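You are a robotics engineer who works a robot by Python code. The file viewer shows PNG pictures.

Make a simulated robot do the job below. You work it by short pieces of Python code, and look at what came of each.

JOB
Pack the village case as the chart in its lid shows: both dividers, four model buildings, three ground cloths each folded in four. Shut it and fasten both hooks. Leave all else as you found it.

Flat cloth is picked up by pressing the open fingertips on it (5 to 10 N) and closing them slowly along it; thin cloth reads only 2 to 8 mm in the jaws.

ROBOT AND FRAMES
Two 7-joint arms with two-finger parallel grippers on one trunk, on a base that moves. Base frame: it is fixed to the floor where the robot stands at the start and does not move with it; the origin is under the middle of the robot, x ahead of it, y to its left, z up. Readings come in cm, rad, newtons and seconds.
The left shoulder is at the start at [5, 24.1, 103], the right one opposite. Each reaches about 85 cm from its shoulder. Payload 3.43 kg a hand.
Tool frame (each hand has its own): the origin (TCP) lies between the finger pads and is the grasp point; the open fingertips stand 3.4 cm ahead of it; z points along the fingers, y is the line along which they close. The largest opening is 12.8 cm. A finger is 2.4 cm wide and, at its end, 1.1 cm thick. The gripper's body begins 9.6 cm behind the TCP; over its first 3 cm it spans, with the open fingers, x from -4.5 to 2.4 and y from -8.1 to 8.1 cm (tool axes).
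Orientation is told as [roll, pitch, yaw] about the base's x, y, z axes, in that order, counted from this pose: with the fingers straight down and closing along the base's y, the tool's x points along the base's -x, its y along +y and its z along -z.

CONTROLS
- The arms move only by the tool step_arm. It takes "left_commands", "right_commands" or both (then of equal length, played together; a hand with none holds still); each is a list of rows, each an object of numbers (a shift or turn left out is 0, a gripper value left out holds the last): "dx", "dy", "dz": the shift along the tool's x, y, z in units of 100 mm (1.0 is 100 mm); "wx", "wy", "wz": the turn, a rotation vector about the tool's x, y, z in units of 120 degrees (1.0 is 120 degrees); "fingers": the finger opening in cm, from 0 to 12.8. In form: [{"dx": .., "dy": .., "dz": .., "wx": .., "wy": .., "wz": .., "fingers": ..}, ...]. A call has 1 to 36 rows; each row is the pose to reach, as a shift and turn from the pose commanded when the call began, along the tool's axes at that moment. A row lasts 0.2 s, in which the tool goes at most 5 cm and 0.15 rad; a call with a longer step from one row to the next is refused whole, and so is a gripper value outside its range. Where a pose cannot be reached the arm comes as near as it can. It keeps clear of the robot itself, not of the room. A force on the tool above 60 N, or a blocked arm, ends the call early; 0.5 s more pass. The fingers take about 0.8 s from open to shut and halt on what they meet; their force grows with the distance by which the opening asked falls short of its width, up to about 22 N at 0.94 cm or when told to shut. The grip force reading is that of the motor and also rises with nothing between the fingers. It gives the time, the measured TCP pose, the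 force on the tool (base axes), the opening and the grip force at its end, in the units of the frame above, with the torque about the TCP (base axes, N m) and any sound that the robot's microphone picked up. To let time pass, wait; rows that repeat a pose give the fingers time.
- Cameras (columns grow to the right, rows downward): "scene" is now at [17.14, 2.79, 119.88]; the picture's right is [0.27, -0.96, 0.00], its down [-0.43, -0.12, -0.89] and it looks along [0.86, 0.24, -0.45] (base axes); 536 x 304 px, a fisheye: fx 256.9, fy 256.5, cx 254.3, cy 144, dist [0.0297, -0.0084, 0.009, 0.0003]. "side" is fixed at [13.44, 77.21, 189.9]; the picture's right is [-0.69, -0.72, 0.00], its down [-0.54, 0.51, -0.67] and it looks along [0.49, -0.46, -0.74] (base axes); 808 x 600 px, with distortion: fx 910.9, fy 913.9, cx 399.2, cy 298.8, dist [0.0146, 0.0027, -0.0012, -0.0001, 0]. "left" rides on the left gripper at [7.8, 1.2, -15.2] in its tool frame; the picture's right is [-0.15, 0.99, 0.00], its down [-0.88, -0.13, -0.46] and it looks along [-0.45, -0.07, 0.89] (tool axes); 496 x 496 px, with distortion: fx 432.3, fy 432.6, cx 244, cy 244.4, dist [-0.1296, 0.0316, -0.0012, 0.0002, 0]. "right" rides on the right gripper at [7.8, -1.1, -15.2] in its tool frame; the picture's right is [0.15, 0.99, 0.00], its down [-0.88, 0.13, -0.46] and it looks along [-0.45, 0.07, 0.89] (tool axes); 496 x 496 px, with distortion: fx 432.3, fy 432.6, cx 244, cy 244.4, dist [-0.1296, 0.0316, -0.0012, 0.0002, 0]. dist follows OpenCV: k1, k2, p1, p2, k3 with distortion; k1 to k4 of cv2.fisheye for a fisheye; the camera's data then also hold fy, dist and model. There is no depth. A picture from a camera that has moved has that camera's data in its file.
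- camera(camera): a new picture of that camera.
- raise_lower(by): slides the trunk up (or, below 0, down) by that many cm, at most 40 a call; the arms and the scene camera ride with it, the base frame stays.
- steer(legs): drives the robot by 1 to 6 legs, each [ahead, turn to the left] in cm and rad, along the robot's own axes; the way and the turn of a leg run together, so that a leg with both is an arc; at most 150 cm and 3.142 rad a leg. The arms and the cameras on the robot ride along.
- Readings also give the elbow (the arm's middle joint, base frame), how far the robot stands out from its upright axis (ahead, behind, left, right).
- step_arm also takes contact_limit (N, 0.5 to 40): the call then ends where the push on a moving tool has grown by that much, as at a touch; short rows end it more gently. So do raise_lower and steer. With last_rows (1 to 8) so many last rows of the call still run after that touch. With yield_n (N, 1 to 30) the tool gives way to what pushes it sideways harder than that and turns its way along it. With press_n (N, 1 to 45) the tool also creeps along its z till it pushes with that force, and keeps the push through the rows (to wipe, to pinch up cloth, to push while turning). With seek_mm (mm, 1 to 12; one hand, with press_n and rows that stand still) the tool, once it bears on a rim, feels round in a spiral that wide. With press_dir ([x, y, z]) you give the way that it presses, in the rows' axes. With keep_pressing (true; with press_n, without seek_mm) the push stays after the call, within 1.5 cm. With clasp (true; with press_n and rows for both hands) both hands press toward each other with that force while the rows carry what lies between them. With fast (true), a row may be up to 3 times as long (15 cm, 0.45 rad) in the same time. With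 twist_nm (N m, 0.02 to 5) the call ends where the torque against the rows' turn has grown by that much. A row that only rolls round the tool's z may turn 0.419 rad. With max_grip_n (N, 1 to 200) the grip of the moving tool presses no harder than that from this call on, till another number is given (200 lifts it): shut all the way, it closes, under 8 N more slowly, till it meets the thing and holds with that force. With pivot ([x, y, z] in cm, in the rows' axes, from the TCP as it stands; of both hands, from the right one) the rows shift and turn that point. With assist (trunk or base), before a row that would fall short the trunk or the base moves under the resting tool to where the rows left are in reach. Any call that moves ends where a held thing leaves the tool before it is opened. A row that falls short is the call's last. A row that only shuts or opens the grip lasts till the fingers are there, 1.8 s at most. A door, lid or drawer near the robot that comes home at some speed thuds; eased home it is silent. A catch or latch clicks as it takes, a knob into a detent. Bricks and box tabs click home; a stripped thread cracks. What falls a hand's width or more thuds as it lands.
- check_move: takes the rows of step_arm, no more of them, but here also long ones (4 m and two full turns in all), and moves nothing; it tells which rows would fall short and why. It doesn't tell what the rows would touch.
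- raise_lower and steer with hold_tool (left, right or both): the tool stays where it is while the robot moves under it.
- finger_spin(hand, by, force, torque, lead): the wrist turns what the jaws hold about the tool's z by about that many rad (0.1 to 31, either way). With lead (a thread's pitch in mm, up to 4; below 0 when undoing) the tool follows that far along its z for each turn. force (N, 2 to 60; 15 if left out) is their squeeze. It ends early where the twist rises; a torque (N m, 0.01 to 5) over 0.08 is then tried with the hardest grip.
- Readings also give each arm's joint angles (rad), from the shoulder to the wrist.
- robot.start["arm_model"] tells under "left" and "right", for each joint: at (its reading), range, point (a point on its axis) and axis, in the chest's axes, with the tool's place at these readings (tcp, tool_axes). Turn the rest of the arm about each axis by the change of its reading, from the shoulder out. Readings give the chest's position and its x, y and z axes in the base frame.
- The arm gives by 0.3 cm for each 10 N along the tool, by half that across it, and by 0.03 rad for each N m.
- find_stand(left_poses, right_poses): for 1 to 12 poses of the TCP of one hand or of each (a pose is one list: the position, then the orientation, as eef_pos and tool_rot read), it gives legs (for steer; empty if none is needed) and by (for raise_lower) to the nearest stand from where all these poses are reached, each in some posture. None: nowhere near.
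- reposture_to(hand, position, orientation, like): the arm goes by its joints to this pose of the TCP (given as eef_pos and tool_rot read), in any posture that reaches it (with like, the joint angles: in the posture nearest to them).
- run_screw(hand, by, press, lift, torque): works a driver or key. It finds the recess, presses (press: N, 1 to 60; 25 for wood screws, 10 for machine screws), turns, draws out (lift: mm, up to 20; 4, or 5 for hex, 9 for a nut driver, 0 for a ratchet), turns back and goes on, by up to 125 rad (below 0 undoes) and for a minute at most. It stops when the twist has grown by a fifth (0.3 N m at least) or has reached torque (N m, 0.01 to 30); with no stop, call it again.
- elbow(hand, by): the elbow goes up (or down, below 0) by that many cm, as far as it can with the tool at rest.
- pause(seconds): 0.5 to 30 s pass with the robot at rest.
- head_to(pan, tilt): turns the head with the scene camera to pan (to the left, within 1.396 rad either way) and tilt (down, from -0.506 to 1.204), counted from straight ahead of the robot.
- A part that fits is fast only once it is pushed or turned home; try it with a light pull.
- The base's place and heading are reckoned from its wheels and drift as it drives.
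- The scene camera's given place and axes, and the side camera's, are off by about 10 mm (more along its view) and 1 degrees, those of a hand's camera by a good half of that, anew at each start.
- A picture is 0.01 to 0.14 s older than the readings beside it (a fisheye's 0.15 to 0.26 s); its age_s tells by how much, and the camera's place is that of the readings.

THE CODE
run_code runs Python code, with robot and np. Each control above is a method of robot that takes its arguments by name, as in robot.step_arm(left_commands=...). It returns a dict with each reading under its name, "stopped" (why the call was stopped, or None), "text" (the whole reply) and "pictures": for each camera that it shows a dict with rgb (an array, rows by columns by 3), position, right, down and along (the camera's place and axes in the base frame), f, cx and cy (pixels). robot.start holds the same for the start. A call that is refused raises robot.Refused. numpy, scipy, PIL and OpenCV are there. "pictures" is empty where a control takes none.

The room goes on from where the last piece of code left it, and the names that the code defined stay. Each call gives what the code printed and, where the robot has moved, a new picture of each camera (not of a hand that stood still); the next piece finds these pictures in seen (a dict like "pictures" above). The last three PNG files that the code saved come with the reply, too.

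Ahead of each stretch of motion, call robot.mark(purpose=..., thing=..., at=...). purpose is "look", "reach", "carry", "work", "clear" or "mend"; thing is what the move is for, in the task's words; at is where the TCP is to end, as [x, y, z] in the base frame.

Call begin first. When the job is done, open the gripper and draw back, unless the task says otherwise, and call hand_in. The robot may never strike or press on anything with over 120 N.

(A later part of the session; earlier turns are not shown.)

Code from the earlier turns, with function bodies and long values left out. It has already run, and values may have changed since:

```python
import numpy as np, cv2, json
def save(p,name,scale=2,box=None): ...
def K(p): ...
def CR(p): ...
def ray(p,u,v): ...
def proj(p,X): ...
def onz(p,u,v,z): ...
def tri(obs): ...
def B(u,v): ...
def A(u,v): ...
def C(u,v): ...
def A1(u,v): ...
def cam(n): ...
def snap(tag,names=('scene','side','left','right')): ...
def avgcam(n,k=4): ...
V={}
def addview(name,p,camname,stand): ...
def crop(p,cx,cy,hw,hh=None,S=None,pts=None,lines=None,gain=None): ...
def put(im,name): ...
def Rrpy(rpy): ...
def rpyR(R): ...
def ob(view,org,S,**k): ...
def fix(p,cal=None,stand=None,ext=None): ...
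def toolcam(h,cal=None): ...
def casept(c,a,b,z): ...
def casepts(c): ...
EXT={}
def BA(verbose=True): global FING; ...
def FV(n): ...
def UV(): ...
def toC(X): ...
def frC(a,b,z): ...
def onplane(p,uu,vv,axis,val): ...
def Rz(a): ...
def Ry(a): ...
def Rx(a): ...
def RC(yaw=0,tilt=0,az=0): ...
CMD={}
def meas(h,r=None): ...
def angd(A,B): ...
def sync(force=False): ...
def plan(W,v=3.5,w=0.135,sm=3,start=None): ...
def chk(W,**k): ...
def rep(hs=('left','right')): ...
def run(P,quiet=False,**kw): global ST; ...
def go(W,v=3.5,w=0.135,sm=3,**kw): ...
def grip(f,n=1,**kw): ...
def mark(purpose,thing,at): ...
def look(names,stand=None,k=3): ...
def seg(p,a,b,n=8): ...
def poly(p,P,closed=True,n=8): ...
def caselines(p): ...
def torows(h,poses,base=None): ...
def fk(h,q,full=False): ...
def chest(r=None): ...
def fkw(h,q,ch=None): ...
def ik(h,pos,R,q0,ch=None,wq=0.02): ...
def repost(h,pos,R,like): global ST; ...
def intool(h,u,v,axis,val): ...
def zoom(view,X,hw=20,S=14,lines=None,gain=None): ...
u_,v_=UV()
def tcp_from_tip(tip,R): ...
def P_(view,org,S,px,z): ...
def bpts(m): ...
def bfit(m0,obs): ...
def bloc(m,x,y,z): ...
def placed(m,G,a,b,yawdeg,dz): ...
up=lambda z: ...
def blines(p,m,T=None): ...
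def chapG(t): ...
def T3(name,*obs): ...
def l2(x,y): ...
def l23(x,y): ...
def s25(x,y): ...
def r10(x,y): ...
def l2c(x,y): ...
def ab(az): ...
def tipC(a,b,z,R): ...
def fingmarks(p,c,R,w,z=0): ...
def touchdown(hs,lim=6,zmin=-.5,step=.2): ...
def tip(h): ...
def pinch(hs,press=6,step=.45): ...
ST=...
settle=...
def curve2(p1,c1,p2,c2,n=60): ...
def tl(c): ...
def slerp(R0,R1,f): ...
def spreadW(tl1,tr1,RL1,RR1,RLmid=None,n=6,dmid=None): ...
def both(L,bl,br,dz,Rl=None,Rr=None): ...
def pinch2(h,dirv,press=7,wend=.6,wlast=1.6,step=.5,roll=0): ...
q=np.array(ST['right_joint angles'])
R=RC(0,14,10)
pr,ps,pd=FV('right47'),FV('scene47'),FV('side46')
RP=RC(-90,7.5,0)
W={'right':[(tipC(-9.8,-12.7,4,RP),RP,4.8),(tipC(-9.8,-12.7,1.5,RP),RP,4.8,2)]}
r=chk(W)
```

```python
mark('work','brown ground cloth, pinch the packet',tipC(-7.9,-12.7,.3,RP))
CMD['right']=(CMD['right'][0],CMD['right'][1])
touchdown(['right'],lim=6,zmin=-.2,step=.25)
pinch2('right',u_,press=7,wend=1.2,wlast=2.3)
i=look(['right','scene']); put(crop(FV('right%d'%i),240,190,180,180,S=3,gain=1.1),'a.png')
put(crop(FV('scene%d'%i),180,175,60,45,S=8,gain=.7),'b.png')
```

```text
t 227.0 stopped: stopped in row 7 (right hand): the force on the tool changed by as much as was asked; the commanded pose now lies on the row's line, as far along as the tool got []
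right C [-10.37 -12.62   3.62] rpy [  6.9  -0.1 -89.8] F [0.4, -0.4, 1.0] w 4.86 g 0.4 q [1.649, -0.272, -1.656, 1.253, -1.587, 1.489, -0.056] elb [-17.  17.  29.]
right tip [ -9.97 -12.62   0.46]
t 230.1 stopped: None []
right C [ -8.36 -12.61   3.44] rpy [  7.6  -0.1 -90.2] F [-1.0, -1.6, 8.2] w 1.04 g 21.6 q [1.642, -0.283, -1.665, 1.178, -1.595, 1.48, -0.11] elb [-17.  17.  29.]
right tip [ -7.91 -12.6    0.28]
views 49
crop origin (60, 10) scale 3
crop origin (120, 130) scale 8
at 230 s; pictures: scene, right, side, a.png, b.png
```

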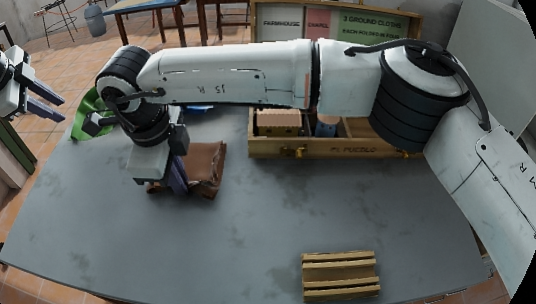

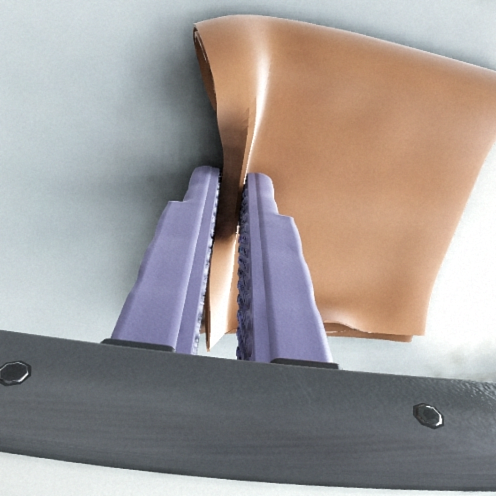

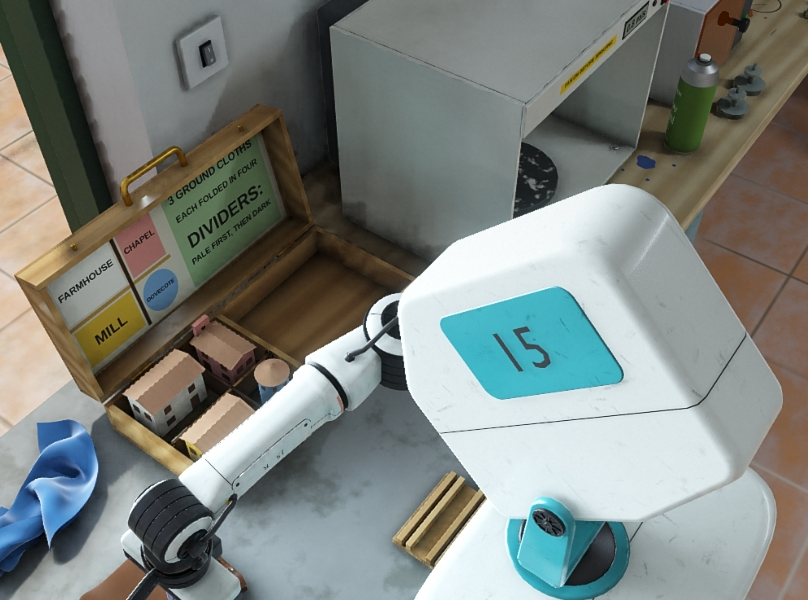

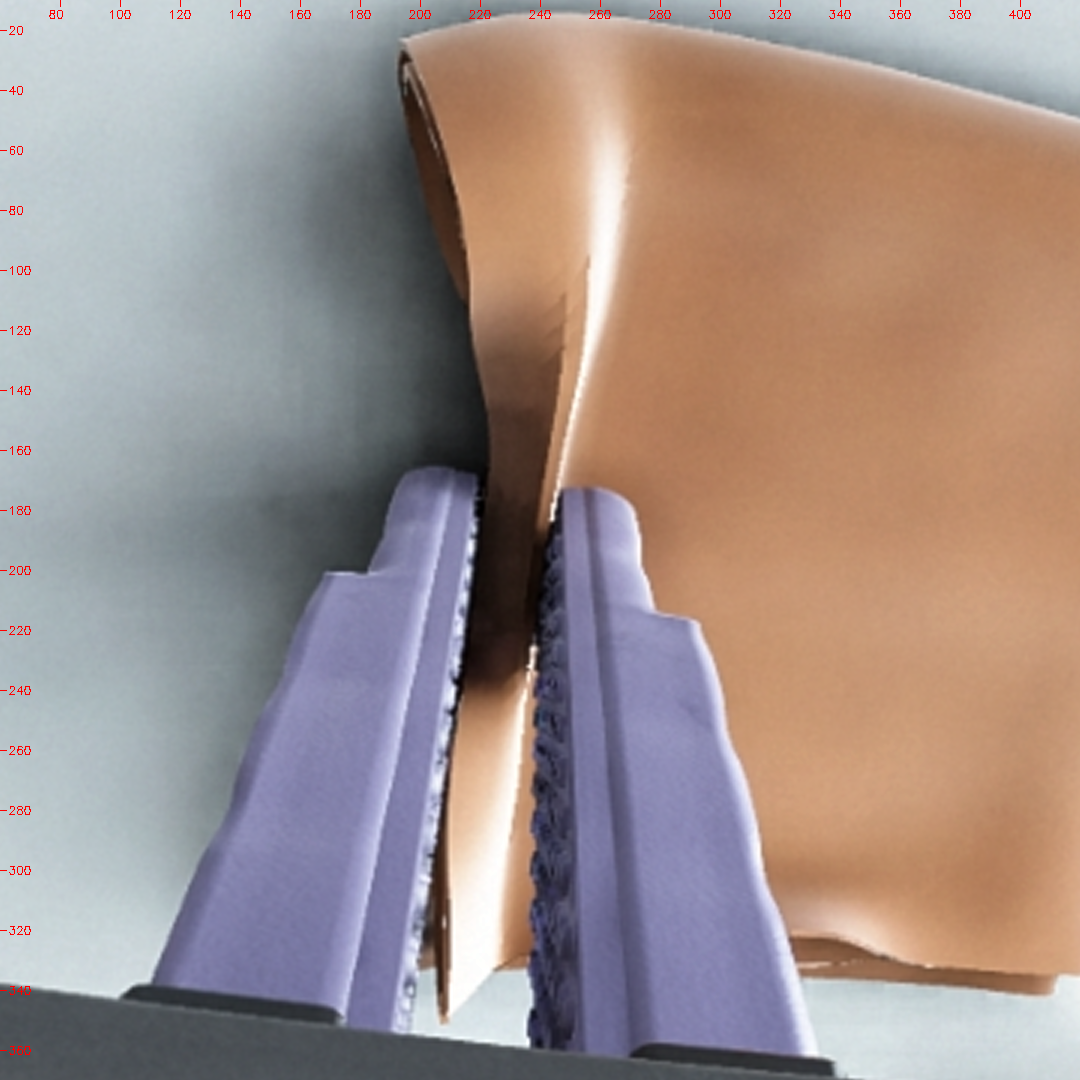

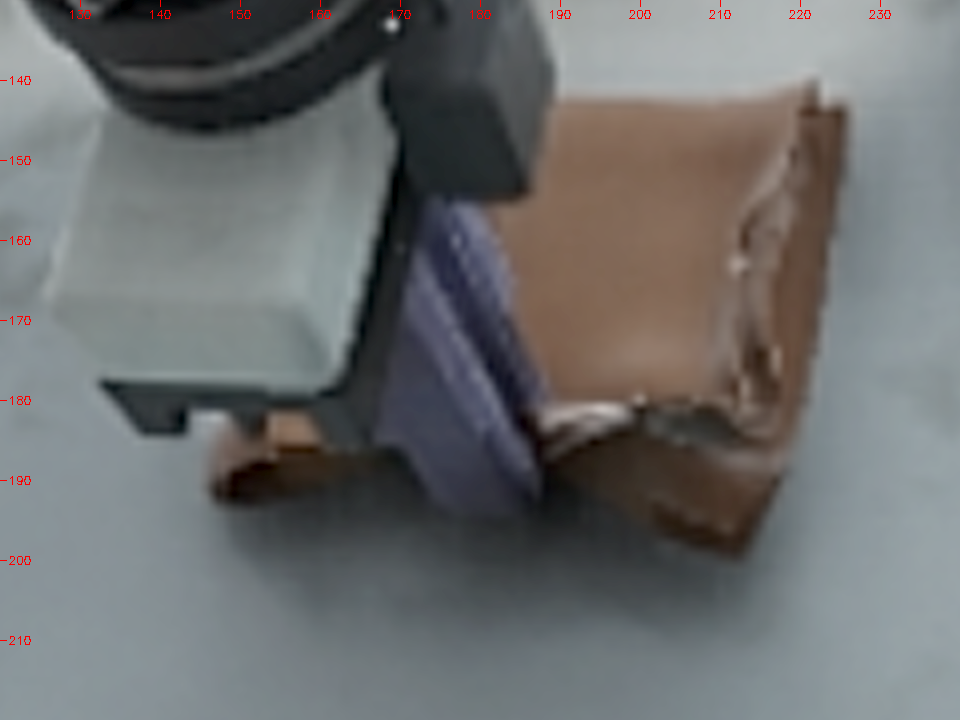

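```python
put(crop(FV('scene46'),195,100,50,28,S=11,gain=.8),'a.png')
put(crop(FV('right47'),220,345,90,35,S=6,gain=.7),'b.png')
put(crop(FV('left43'),370,385,70,40,S=7,gain=.7),'c.png')
print(toC(FV('right47')['position']),toC(FV('left43')['position']))
```

```text
crop origin (145, 72) scale 11
crop origin (130, 310) scale 6
crop origin (300, 345) scale 7
[-15.97202832 -11.86863617  23.62799185] [-13.44656273  -3.08436675  16.85135133]
at 230 s; pictures: a.png, b.png, c.png
```

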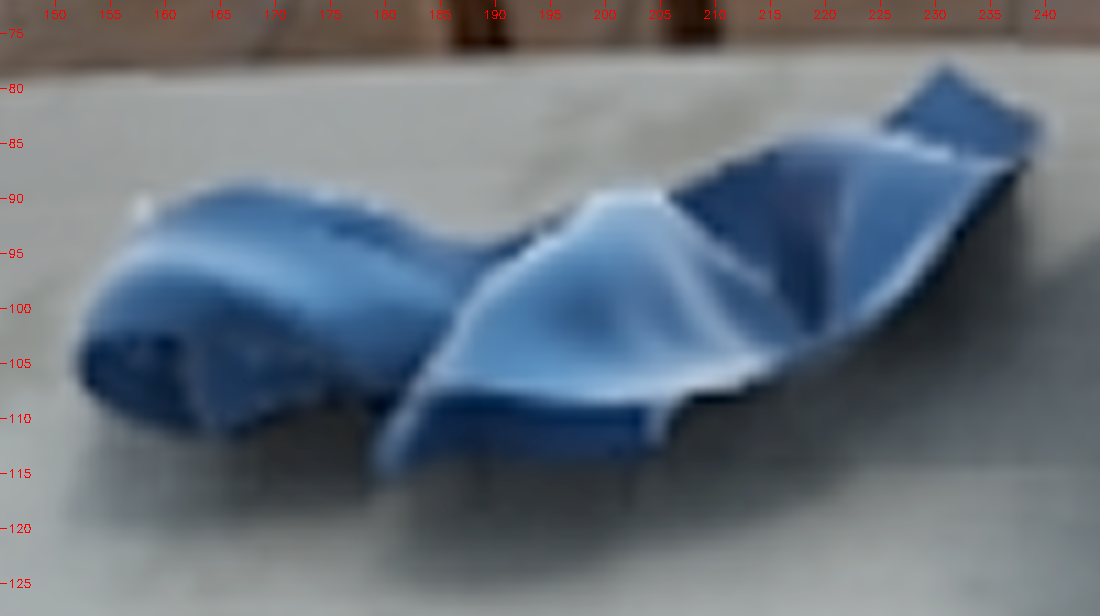

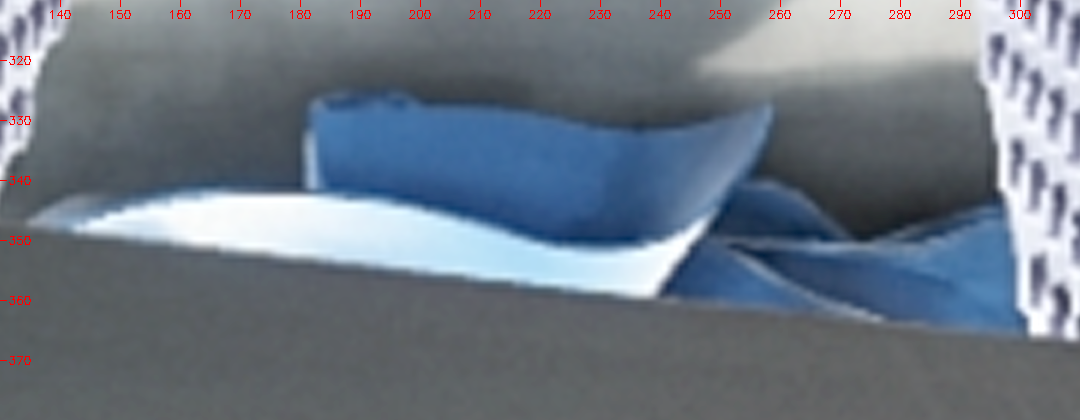

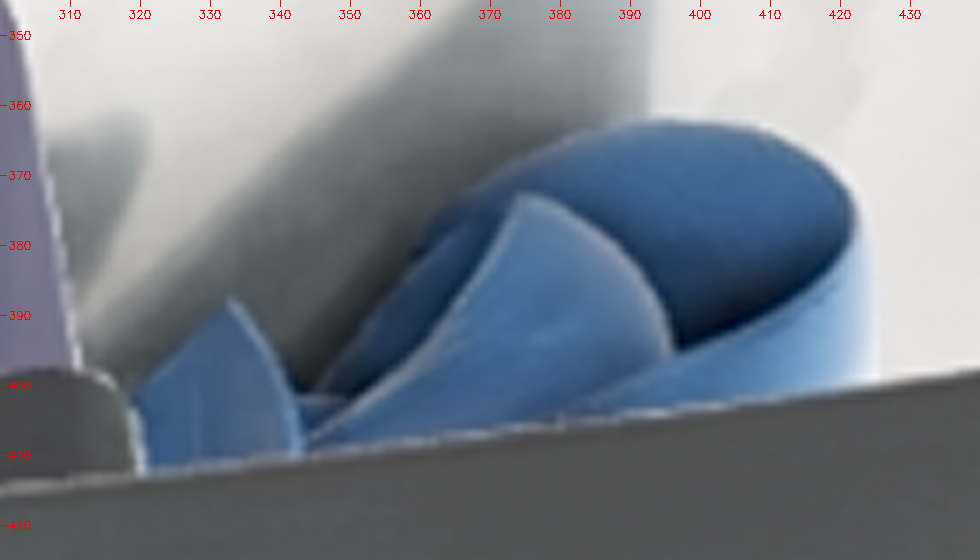

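```python
R1,R2=RC(-90,14,5),RC(-90,22,0); RB=RC(-90,50,0)
W={'right':[(tipC(-6.5,-12,6,R1),R1,None,2.0),(tipC(-3,-7,18,R2),R2,None,2.5),(tipC(3,10,24,R2),R2,None,3.2),(tipC(9,26,22,R2),R2,None,3.2),(tipC(12,32.2,17,R2),R2,None,2.2)],
   'left':[(None,None,None),(None,None,None),(tipC(4,-32,12,RC(-78,38,0)),RC(-78,38,0),3.2),(tipC(7,-18,8.5,RB),RB,3.5),(tipC(8.5,-14.3,6.7,RB),RB,3.5)]}
r=chk(W)
if 'short' not in r['text']:
    mark('carry','brown ground cloth',W['right'][-1][0])
    go(W,sm=4); settle()
    i=look(['scene','left','right','side']); EXT['side%d'%i]=EXT['side1']
    put(crop(FV('scene%d'%i),370,90,90,80,S=5,gain=.7),'a.png'); save(V['left%d'%i],'b.png',2);put(crop(FV('side%d'%i),330,290,130,120,S=4,gain=.8),'c.png')
```

```text
26 rows: every row is in reach
  off right 0.41 0.01
  off left 0.46 0.007
t 235.7 stopped: None []
right C [10.88 32.13 19.57] rpy [ 21.5  -0.3 -89.9] F [0.0, 0.7, -0.6] w 0.97 g 20.7 q [1.822, 0.728, -1.506, 1.304, -1.656, 1.529, -1.007] elb [-23.  46.  33.]
left C [  5.98 -14.22   8.22] rpy [ 49.9   0.3 -89.8] F [-0.2, 0.0, -3.5] w 3.46 g 0.1 q [1.735, 0.78, -1.885, 2.061, 0.677, -1.201, -0.012] elb [-23. -41.  30.]
settled after 2
views 50
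crop origin (280, 10) scale 5
crop origin (200, 170) scale 4
at 236 s; pictures: scene, right, left, side, a.png, b.png, c.png
```

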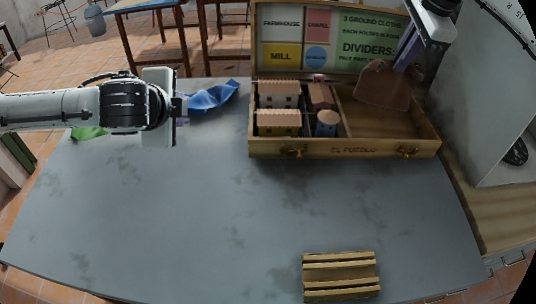

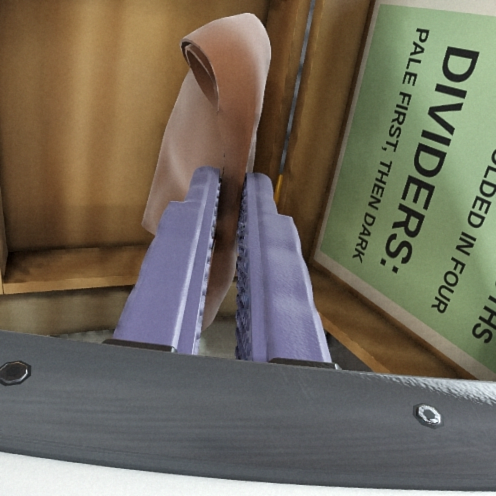

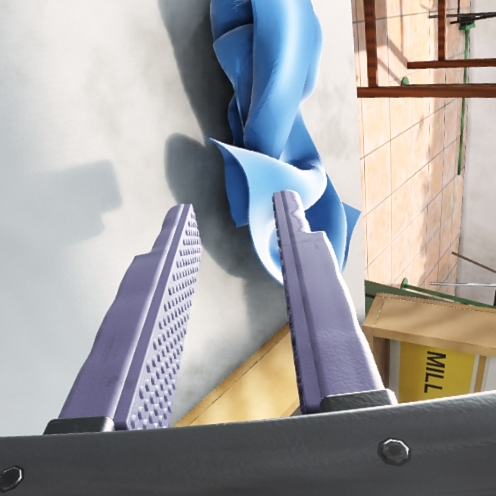

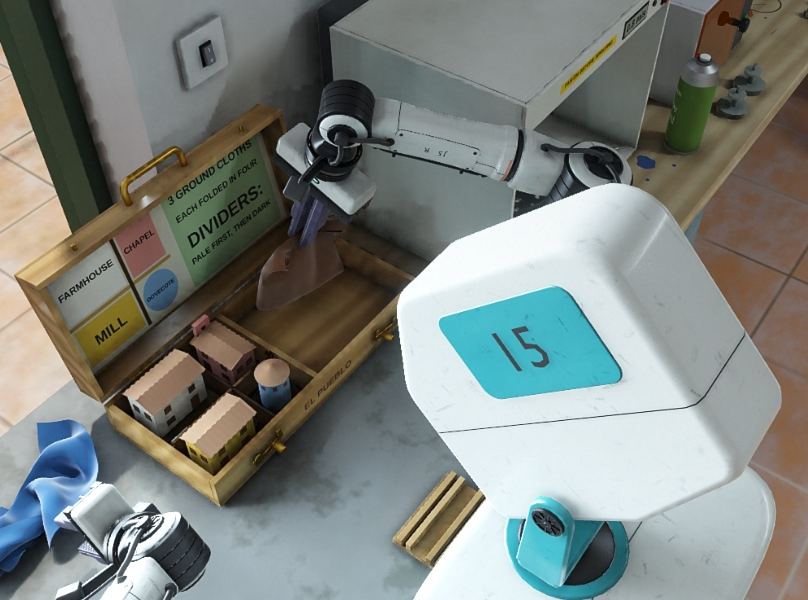

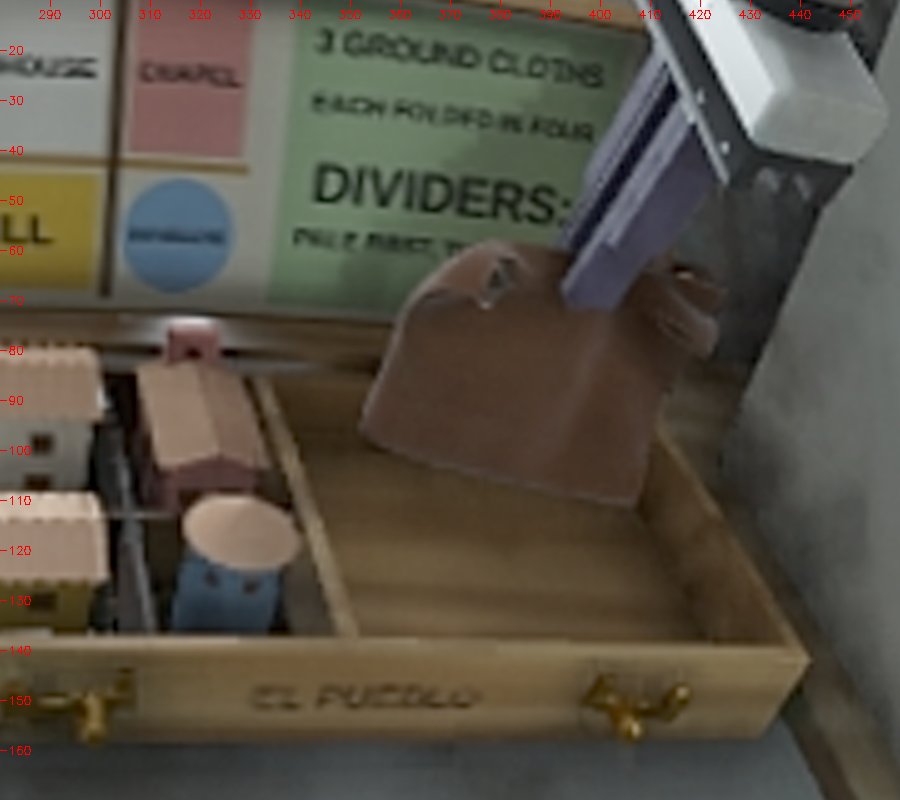

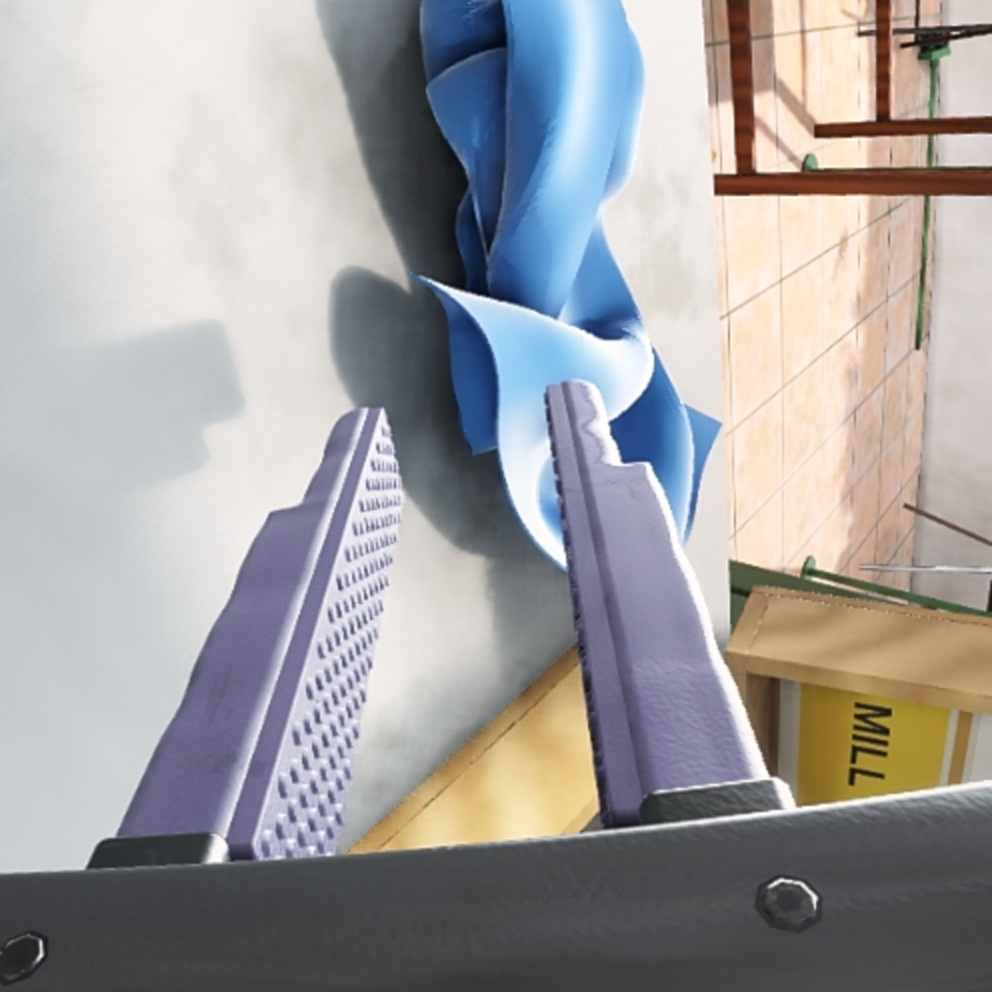

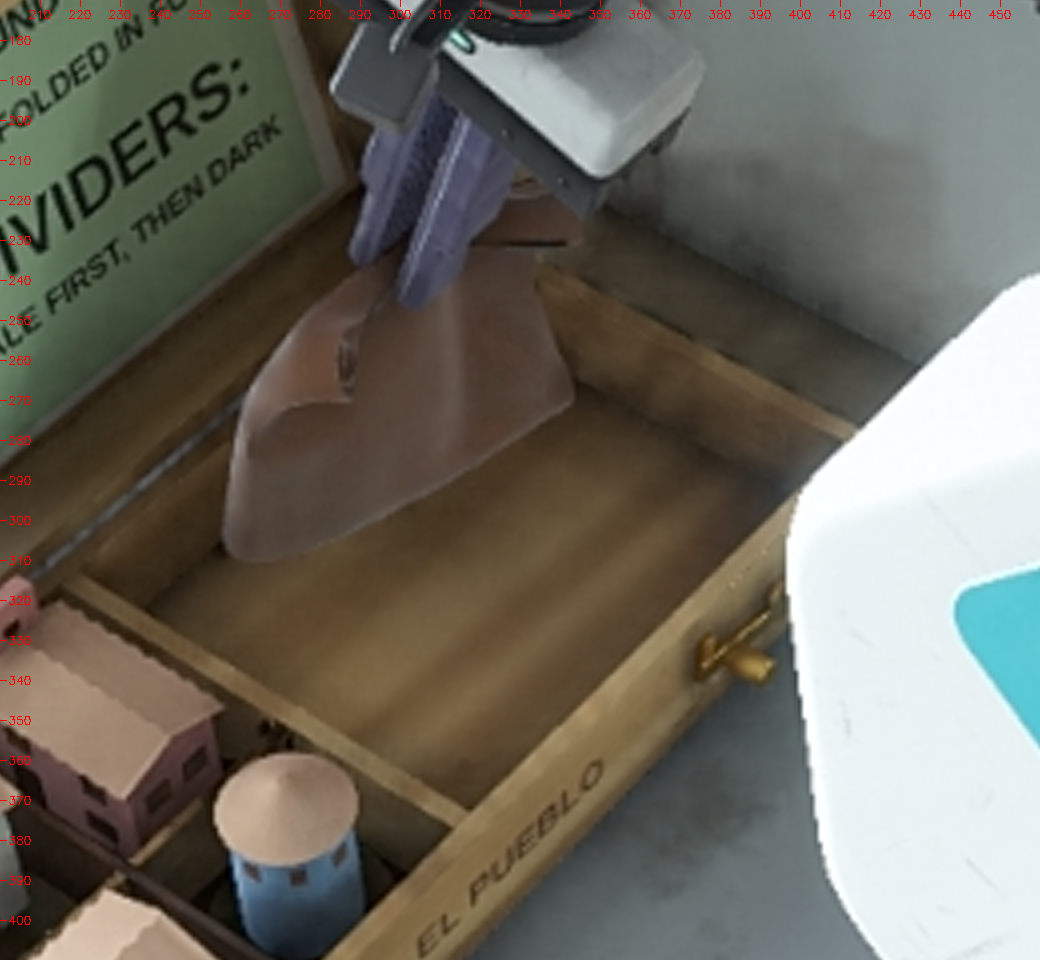

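```python
T3('bl',('scene50',352.3,96.5),('side50',257,307)); T3('br',('scene50',407,111),('side50',343.3,270)); print(tip('right'))
T3('br2',('right50',143,226),('scene50',407,111))
print(curve2(FV('scene50'),[(365,102),(380,106),(395,109)],FV('side50'),[(257,307),(270,310),(290,301),(315,287),(343.3,270)]))
put(crop(FV('left50'),260,190,90,100,S=5,gain=.8),'a.png')
```

```text
bl [16.8 25.8  4.5] [0.1 0.1]
br [10.6 38.8  5.4] [0.01 0.01]
[12.13 32.14 16.62]
br2 [10.5 38.8  5.5] [0.08 0.08]
[[13.47 27.99  5.29  0.08]
 [12.6  31.93  4.94  0.04]
 [11.59 35.81  5.04  0.04]]
crop origin (170, 90) scale 5
at 236 s; pictures: a.png
```

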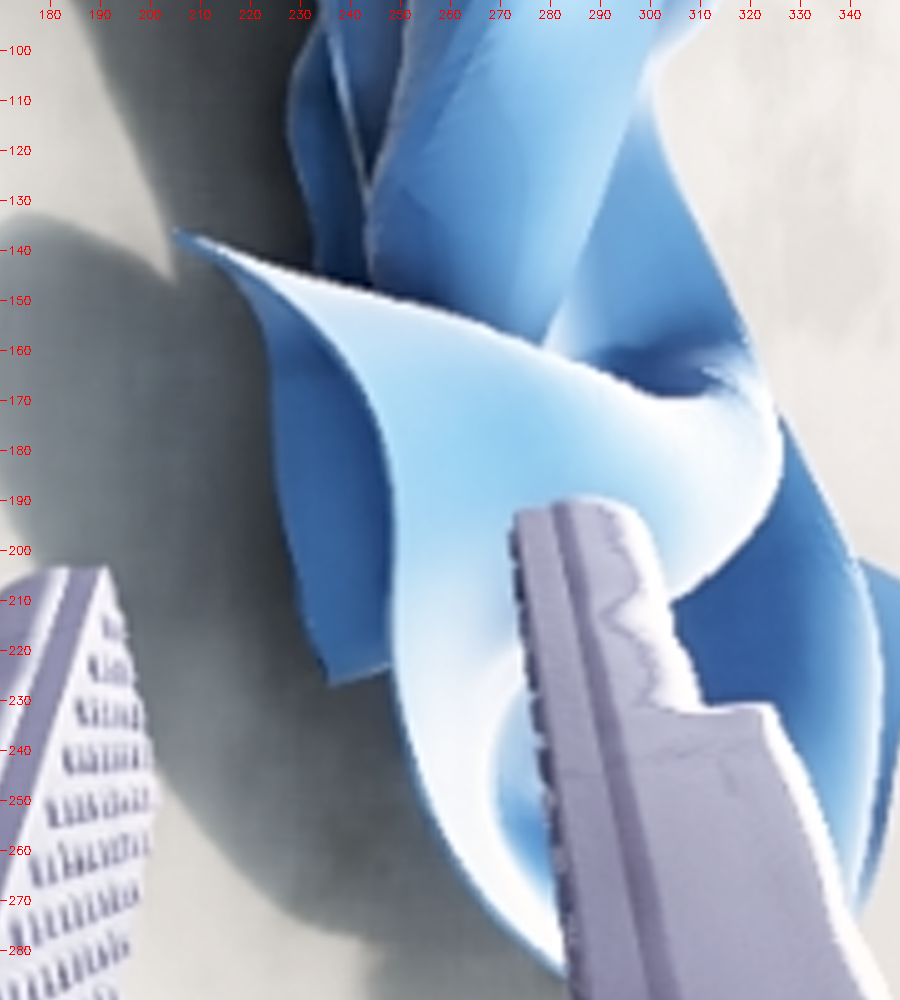

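```python
L=[(tipC(a,32.2,z,RC(-90,t,0)),RC(-90,t,0),None,v) for a,z,t,v in [(15.2,13.2,22,1.8),(12,9.3,20,1.5),(9,5,12,1.5),(7.2,2.1,4,1.2)]]
W={'right':L}
r=chk(W)
if 'short' not in r['text']:
    mark('carry','brown ground cloth',L[-1][0])
    go(W,contact_limit=12) if False else go(W)
    i=look(['scene','right','side']); EXT['side%d'%i]=EXT['side1']; print(tip('right'))
    put(crop(FV('scene%d'%i),370,110,80,55,S=6,gain=.6),'a.png'); save(V['right%d'%i],'b.png',2);put(crop(FV('side%d'%i),310,300,110,90,S=5,gain=.7),'c.png')
```

```text
14 rows: every row is in reach
  off right 0.37 0.01
t 239.5 stopped: None []
right C [ 7.05 32.09  4.93] rpy [  3.5  -0.2 -90. ] F [-0.4, -0.7, 1.6] w 0.97 g 20.4 q [1.616, 0.688, -1.606, 1.225, -1.571, 1.525, -1.042] elb [-21.  45.  28.]
views 51
[ 7.26 32.11  1.75]
crop origin (290, 55) scale 6
crop origin (200, 210) scale 5
at 240 s; pictures: scene, right, side, a.png, b.png, c.png
```

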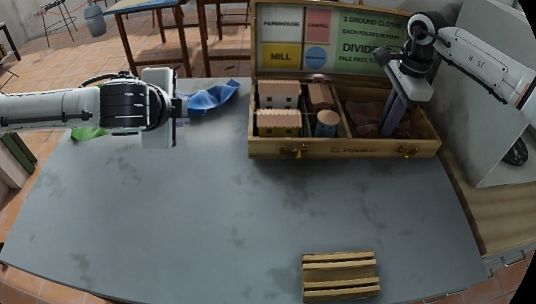

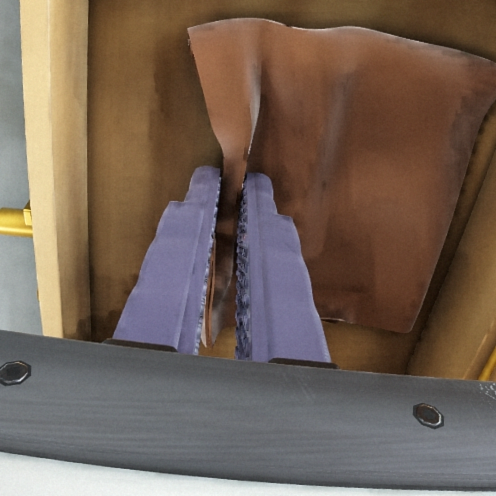

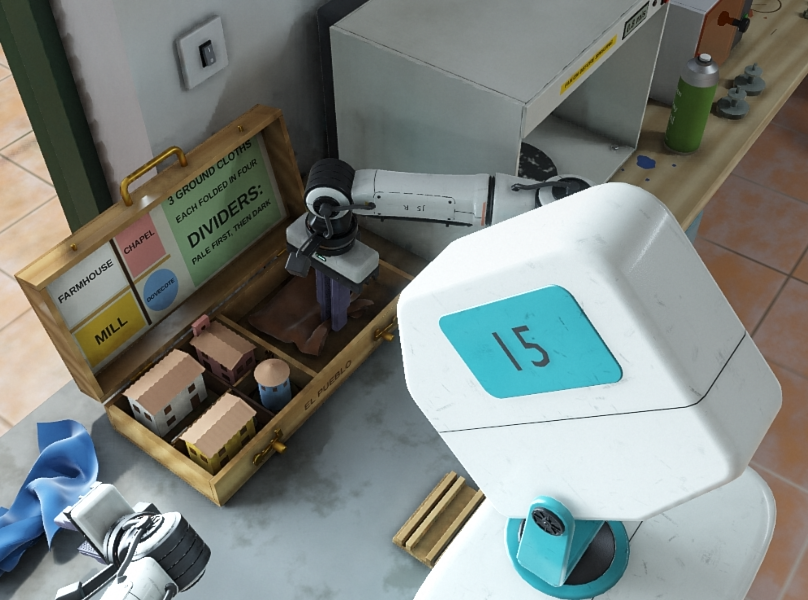

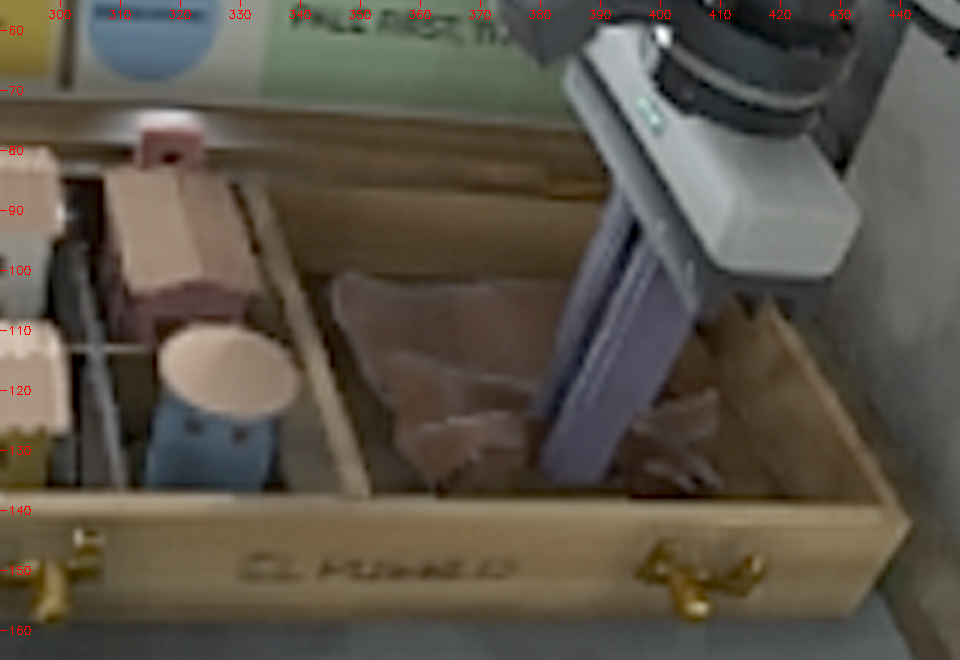

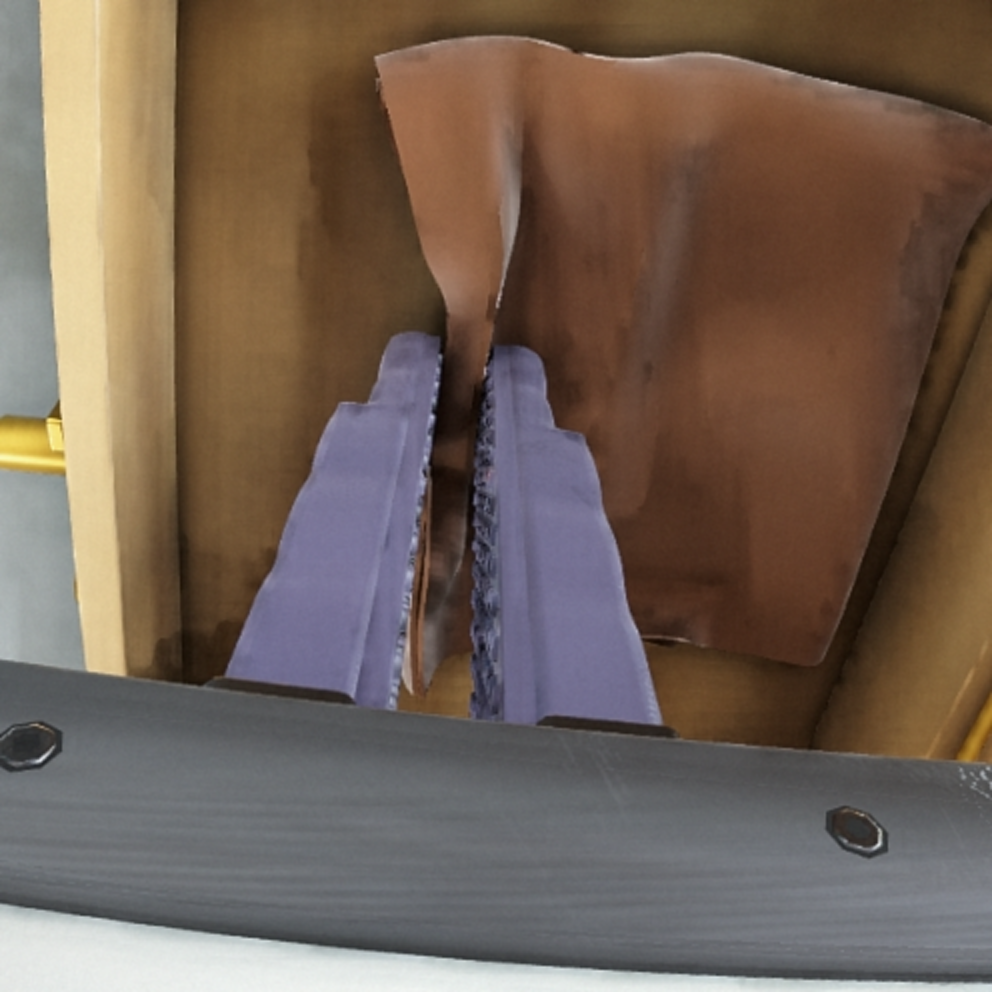

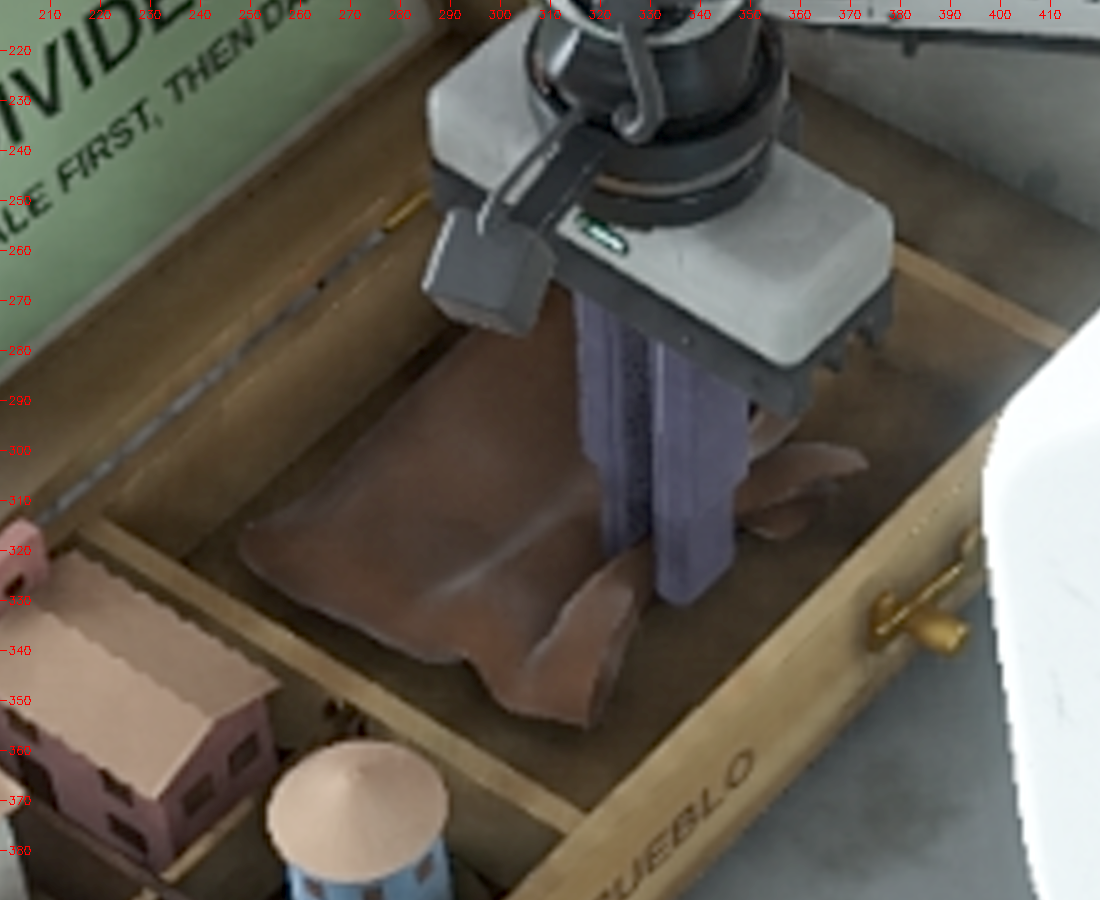

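```python
R=CMD['right'][1]
mark('clear','brown ground cloth',tipC(5.6,32.2,12,R))
run({'right':[(tipC(a,32.2,2.05,R),R,f) for a,f in [(6.8,1.7),(6.3,2.5),(5.9,3.4),(5.6,4.3),(5.6,4.3)]]})
i=look(['right']); save(V['right%d'%i],'a.png',2)
R1=RC(-90,12,20)
W={'right':[(tipC(5.6,32.2,9,R),R,None,2.5),(tipC(2,30,15,R1),R1,3.5)],
   'left':[(tipC(11.0,-15.7,4.55,RB),RB,3.0,1.5),(tipC(13.3,-15.7,2.55,RB),RB,3.0,1.2)]}
r=chk(W)
if 'short' not in r['text']:
    mark('reach','blue ground cloth, corner',W['left'][-1][0])
    go(W)
    i=look(['scene','left','right','side']); EXT['side%d'%i]=EXT['side1']; print(tip('left'))
    put(crop(FV('left%d'%i),240,180,100,100,S=4,gain=.8),'b.png');put(crop(FV('side%d'%i),310,300,110,90,S=5,gain=.7),'c.png')
```

```text
t 240.7 stopped: None []
right C [ 5.45 32.12  4.9 ] rpy [  3.8  -0.3 -89.9] F [-0.1, -0.5, 0.4] w 4.36 g 0.2 q [1.618, 0.74, -1.604, 1.328, -1.578, 1.524, -0.993] elb [-22.  47.  28.]
views 52
8 rows: every row is in reach
  off left 0.37 0.005
t 242.9 stopped: None []
right C [ 1.48 30.15 17.85] rpy [ 10.7   3.8 -89.3] F [-0.3, -0.9, -1.5] w 3.56 g 0.1 q [1.82, 0.862, -1.485, 1.571, -1.475, 1.662, -0.86] elb [-26.  50.  33.]
left C [ 10.71 -15.6    4.16] rpy [ 49.8   0.2 -89.9] F [-1.2, 0.2, -2.7] w 3.02 g 0.0 q [1.665, 0.735, -1.937, 1.855, 0.623, -1.035, -0.042] elb [-22. -40.  29.]
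views 53
[ 13.31 -15.61   2.18]
crop origin (140, 80) scale 4
crop origin (200, 210) scale 5
at 243 s; pictures: scene, right, left, side, a.png, b.png, c.png
```

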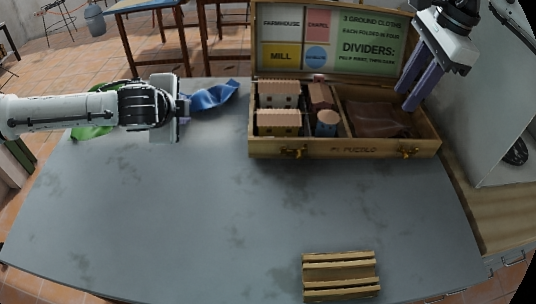

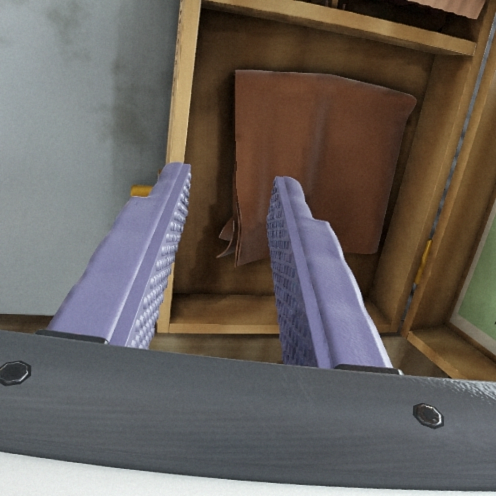

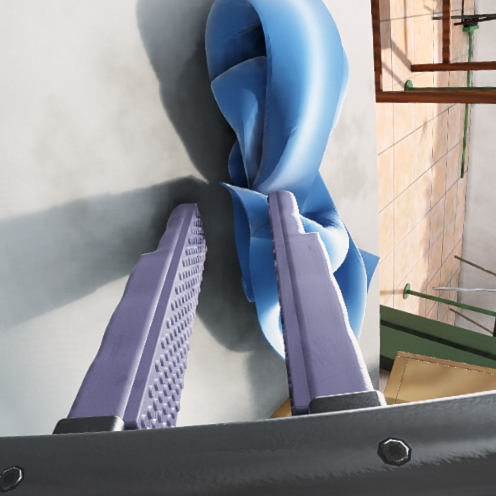

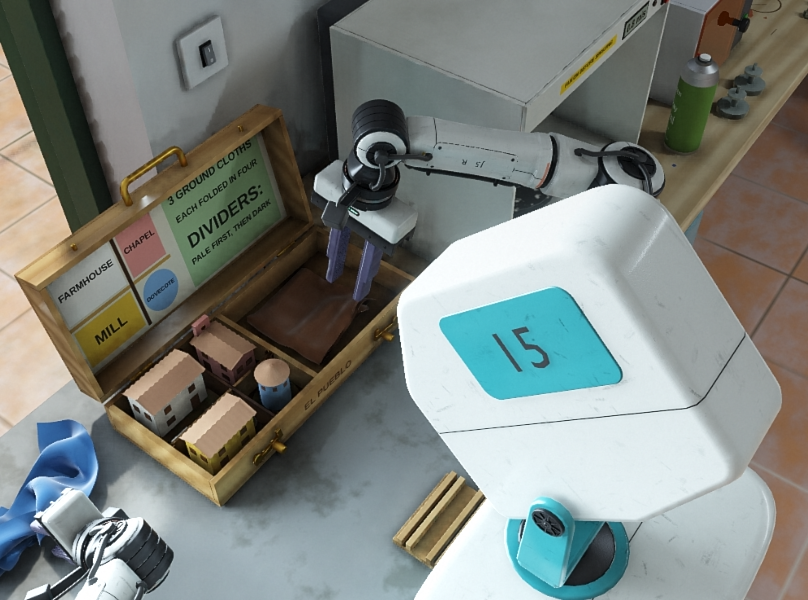

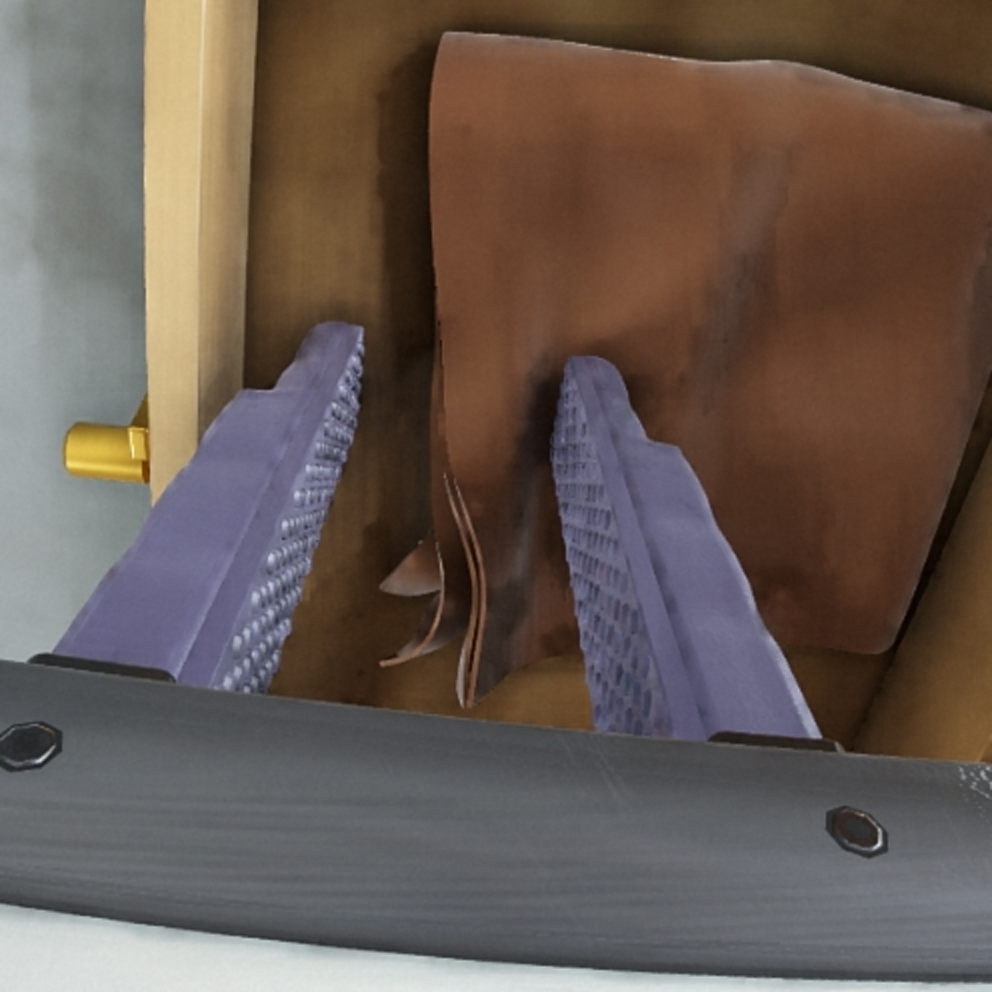

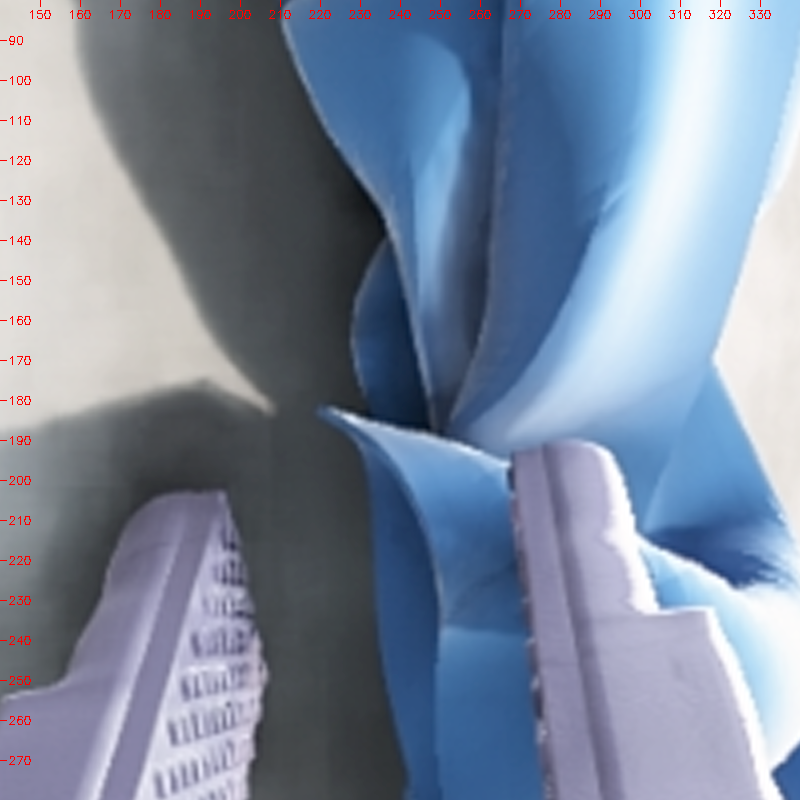

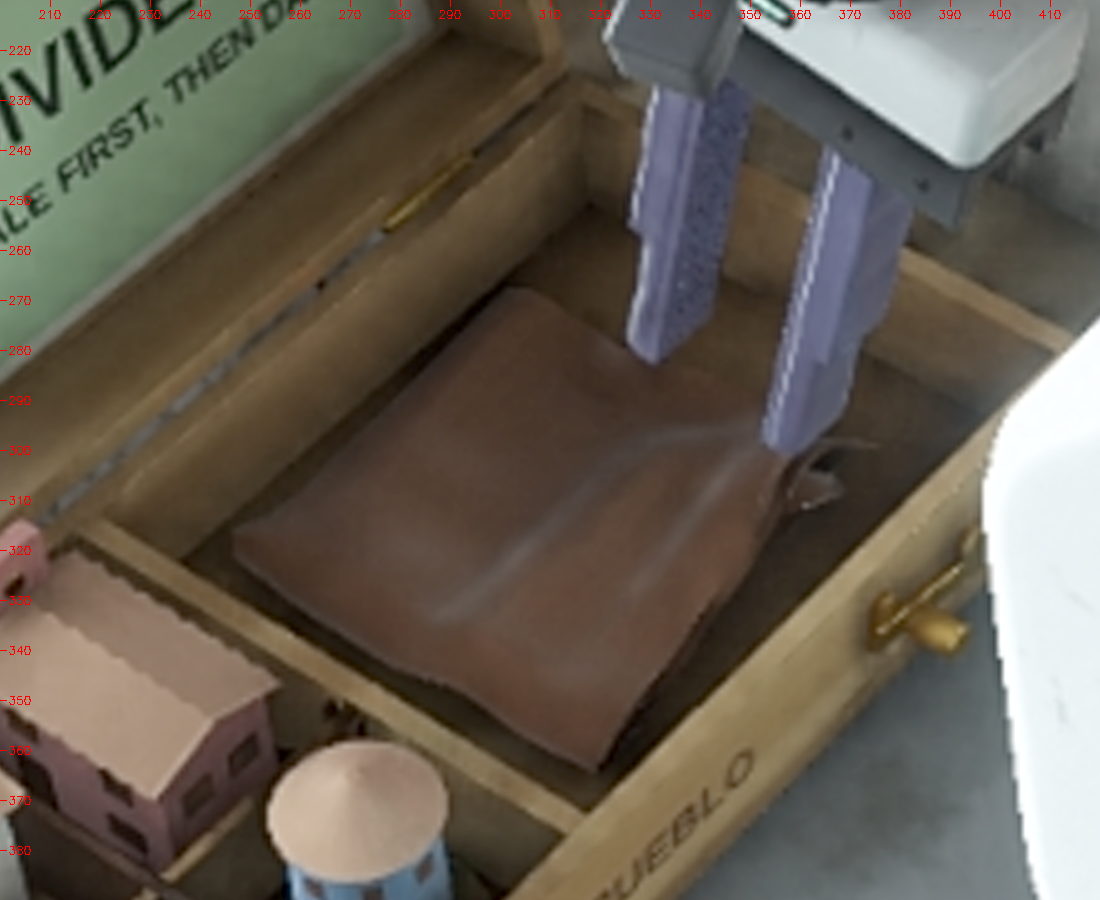

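```python
mark('reach','blue ground cloth, corner',CMD['left'][0])
P,R=CMD['left']
run({'left':[(P,R,0)]*5})
i=look(['left']); put(crop(FV('left%d'%i),240,180,100,100,S=4,gain=.8),'a.png')
put(crop(FV('right53'),310,170,120,120,S=4,gain=.6),'b.png')
put(crop(FV('scene53'),380,118,50,30,S=10,gain=.6),'c.png')
```

```text
off left 0.47 0.005
t 244.8 stopped: None []
left C [ 10.71 -15.6    4.06] rpy [ 49.8   0.2 -89.9] F [0.1, 0.0, -3.7] w 0.14 g 21.8 q [1.663, 0.735, -1.937, 1.855, 0.621, -1.035, -0.04] elb [-22. -40.  29.]
views 54
crop origin (140, 80) scale 4
crop origin (190, 50) scale 4
crop origin (330, 88) scale 10
at 245 s; pictures: scene, left, side, a.png, b.png, c.png
```

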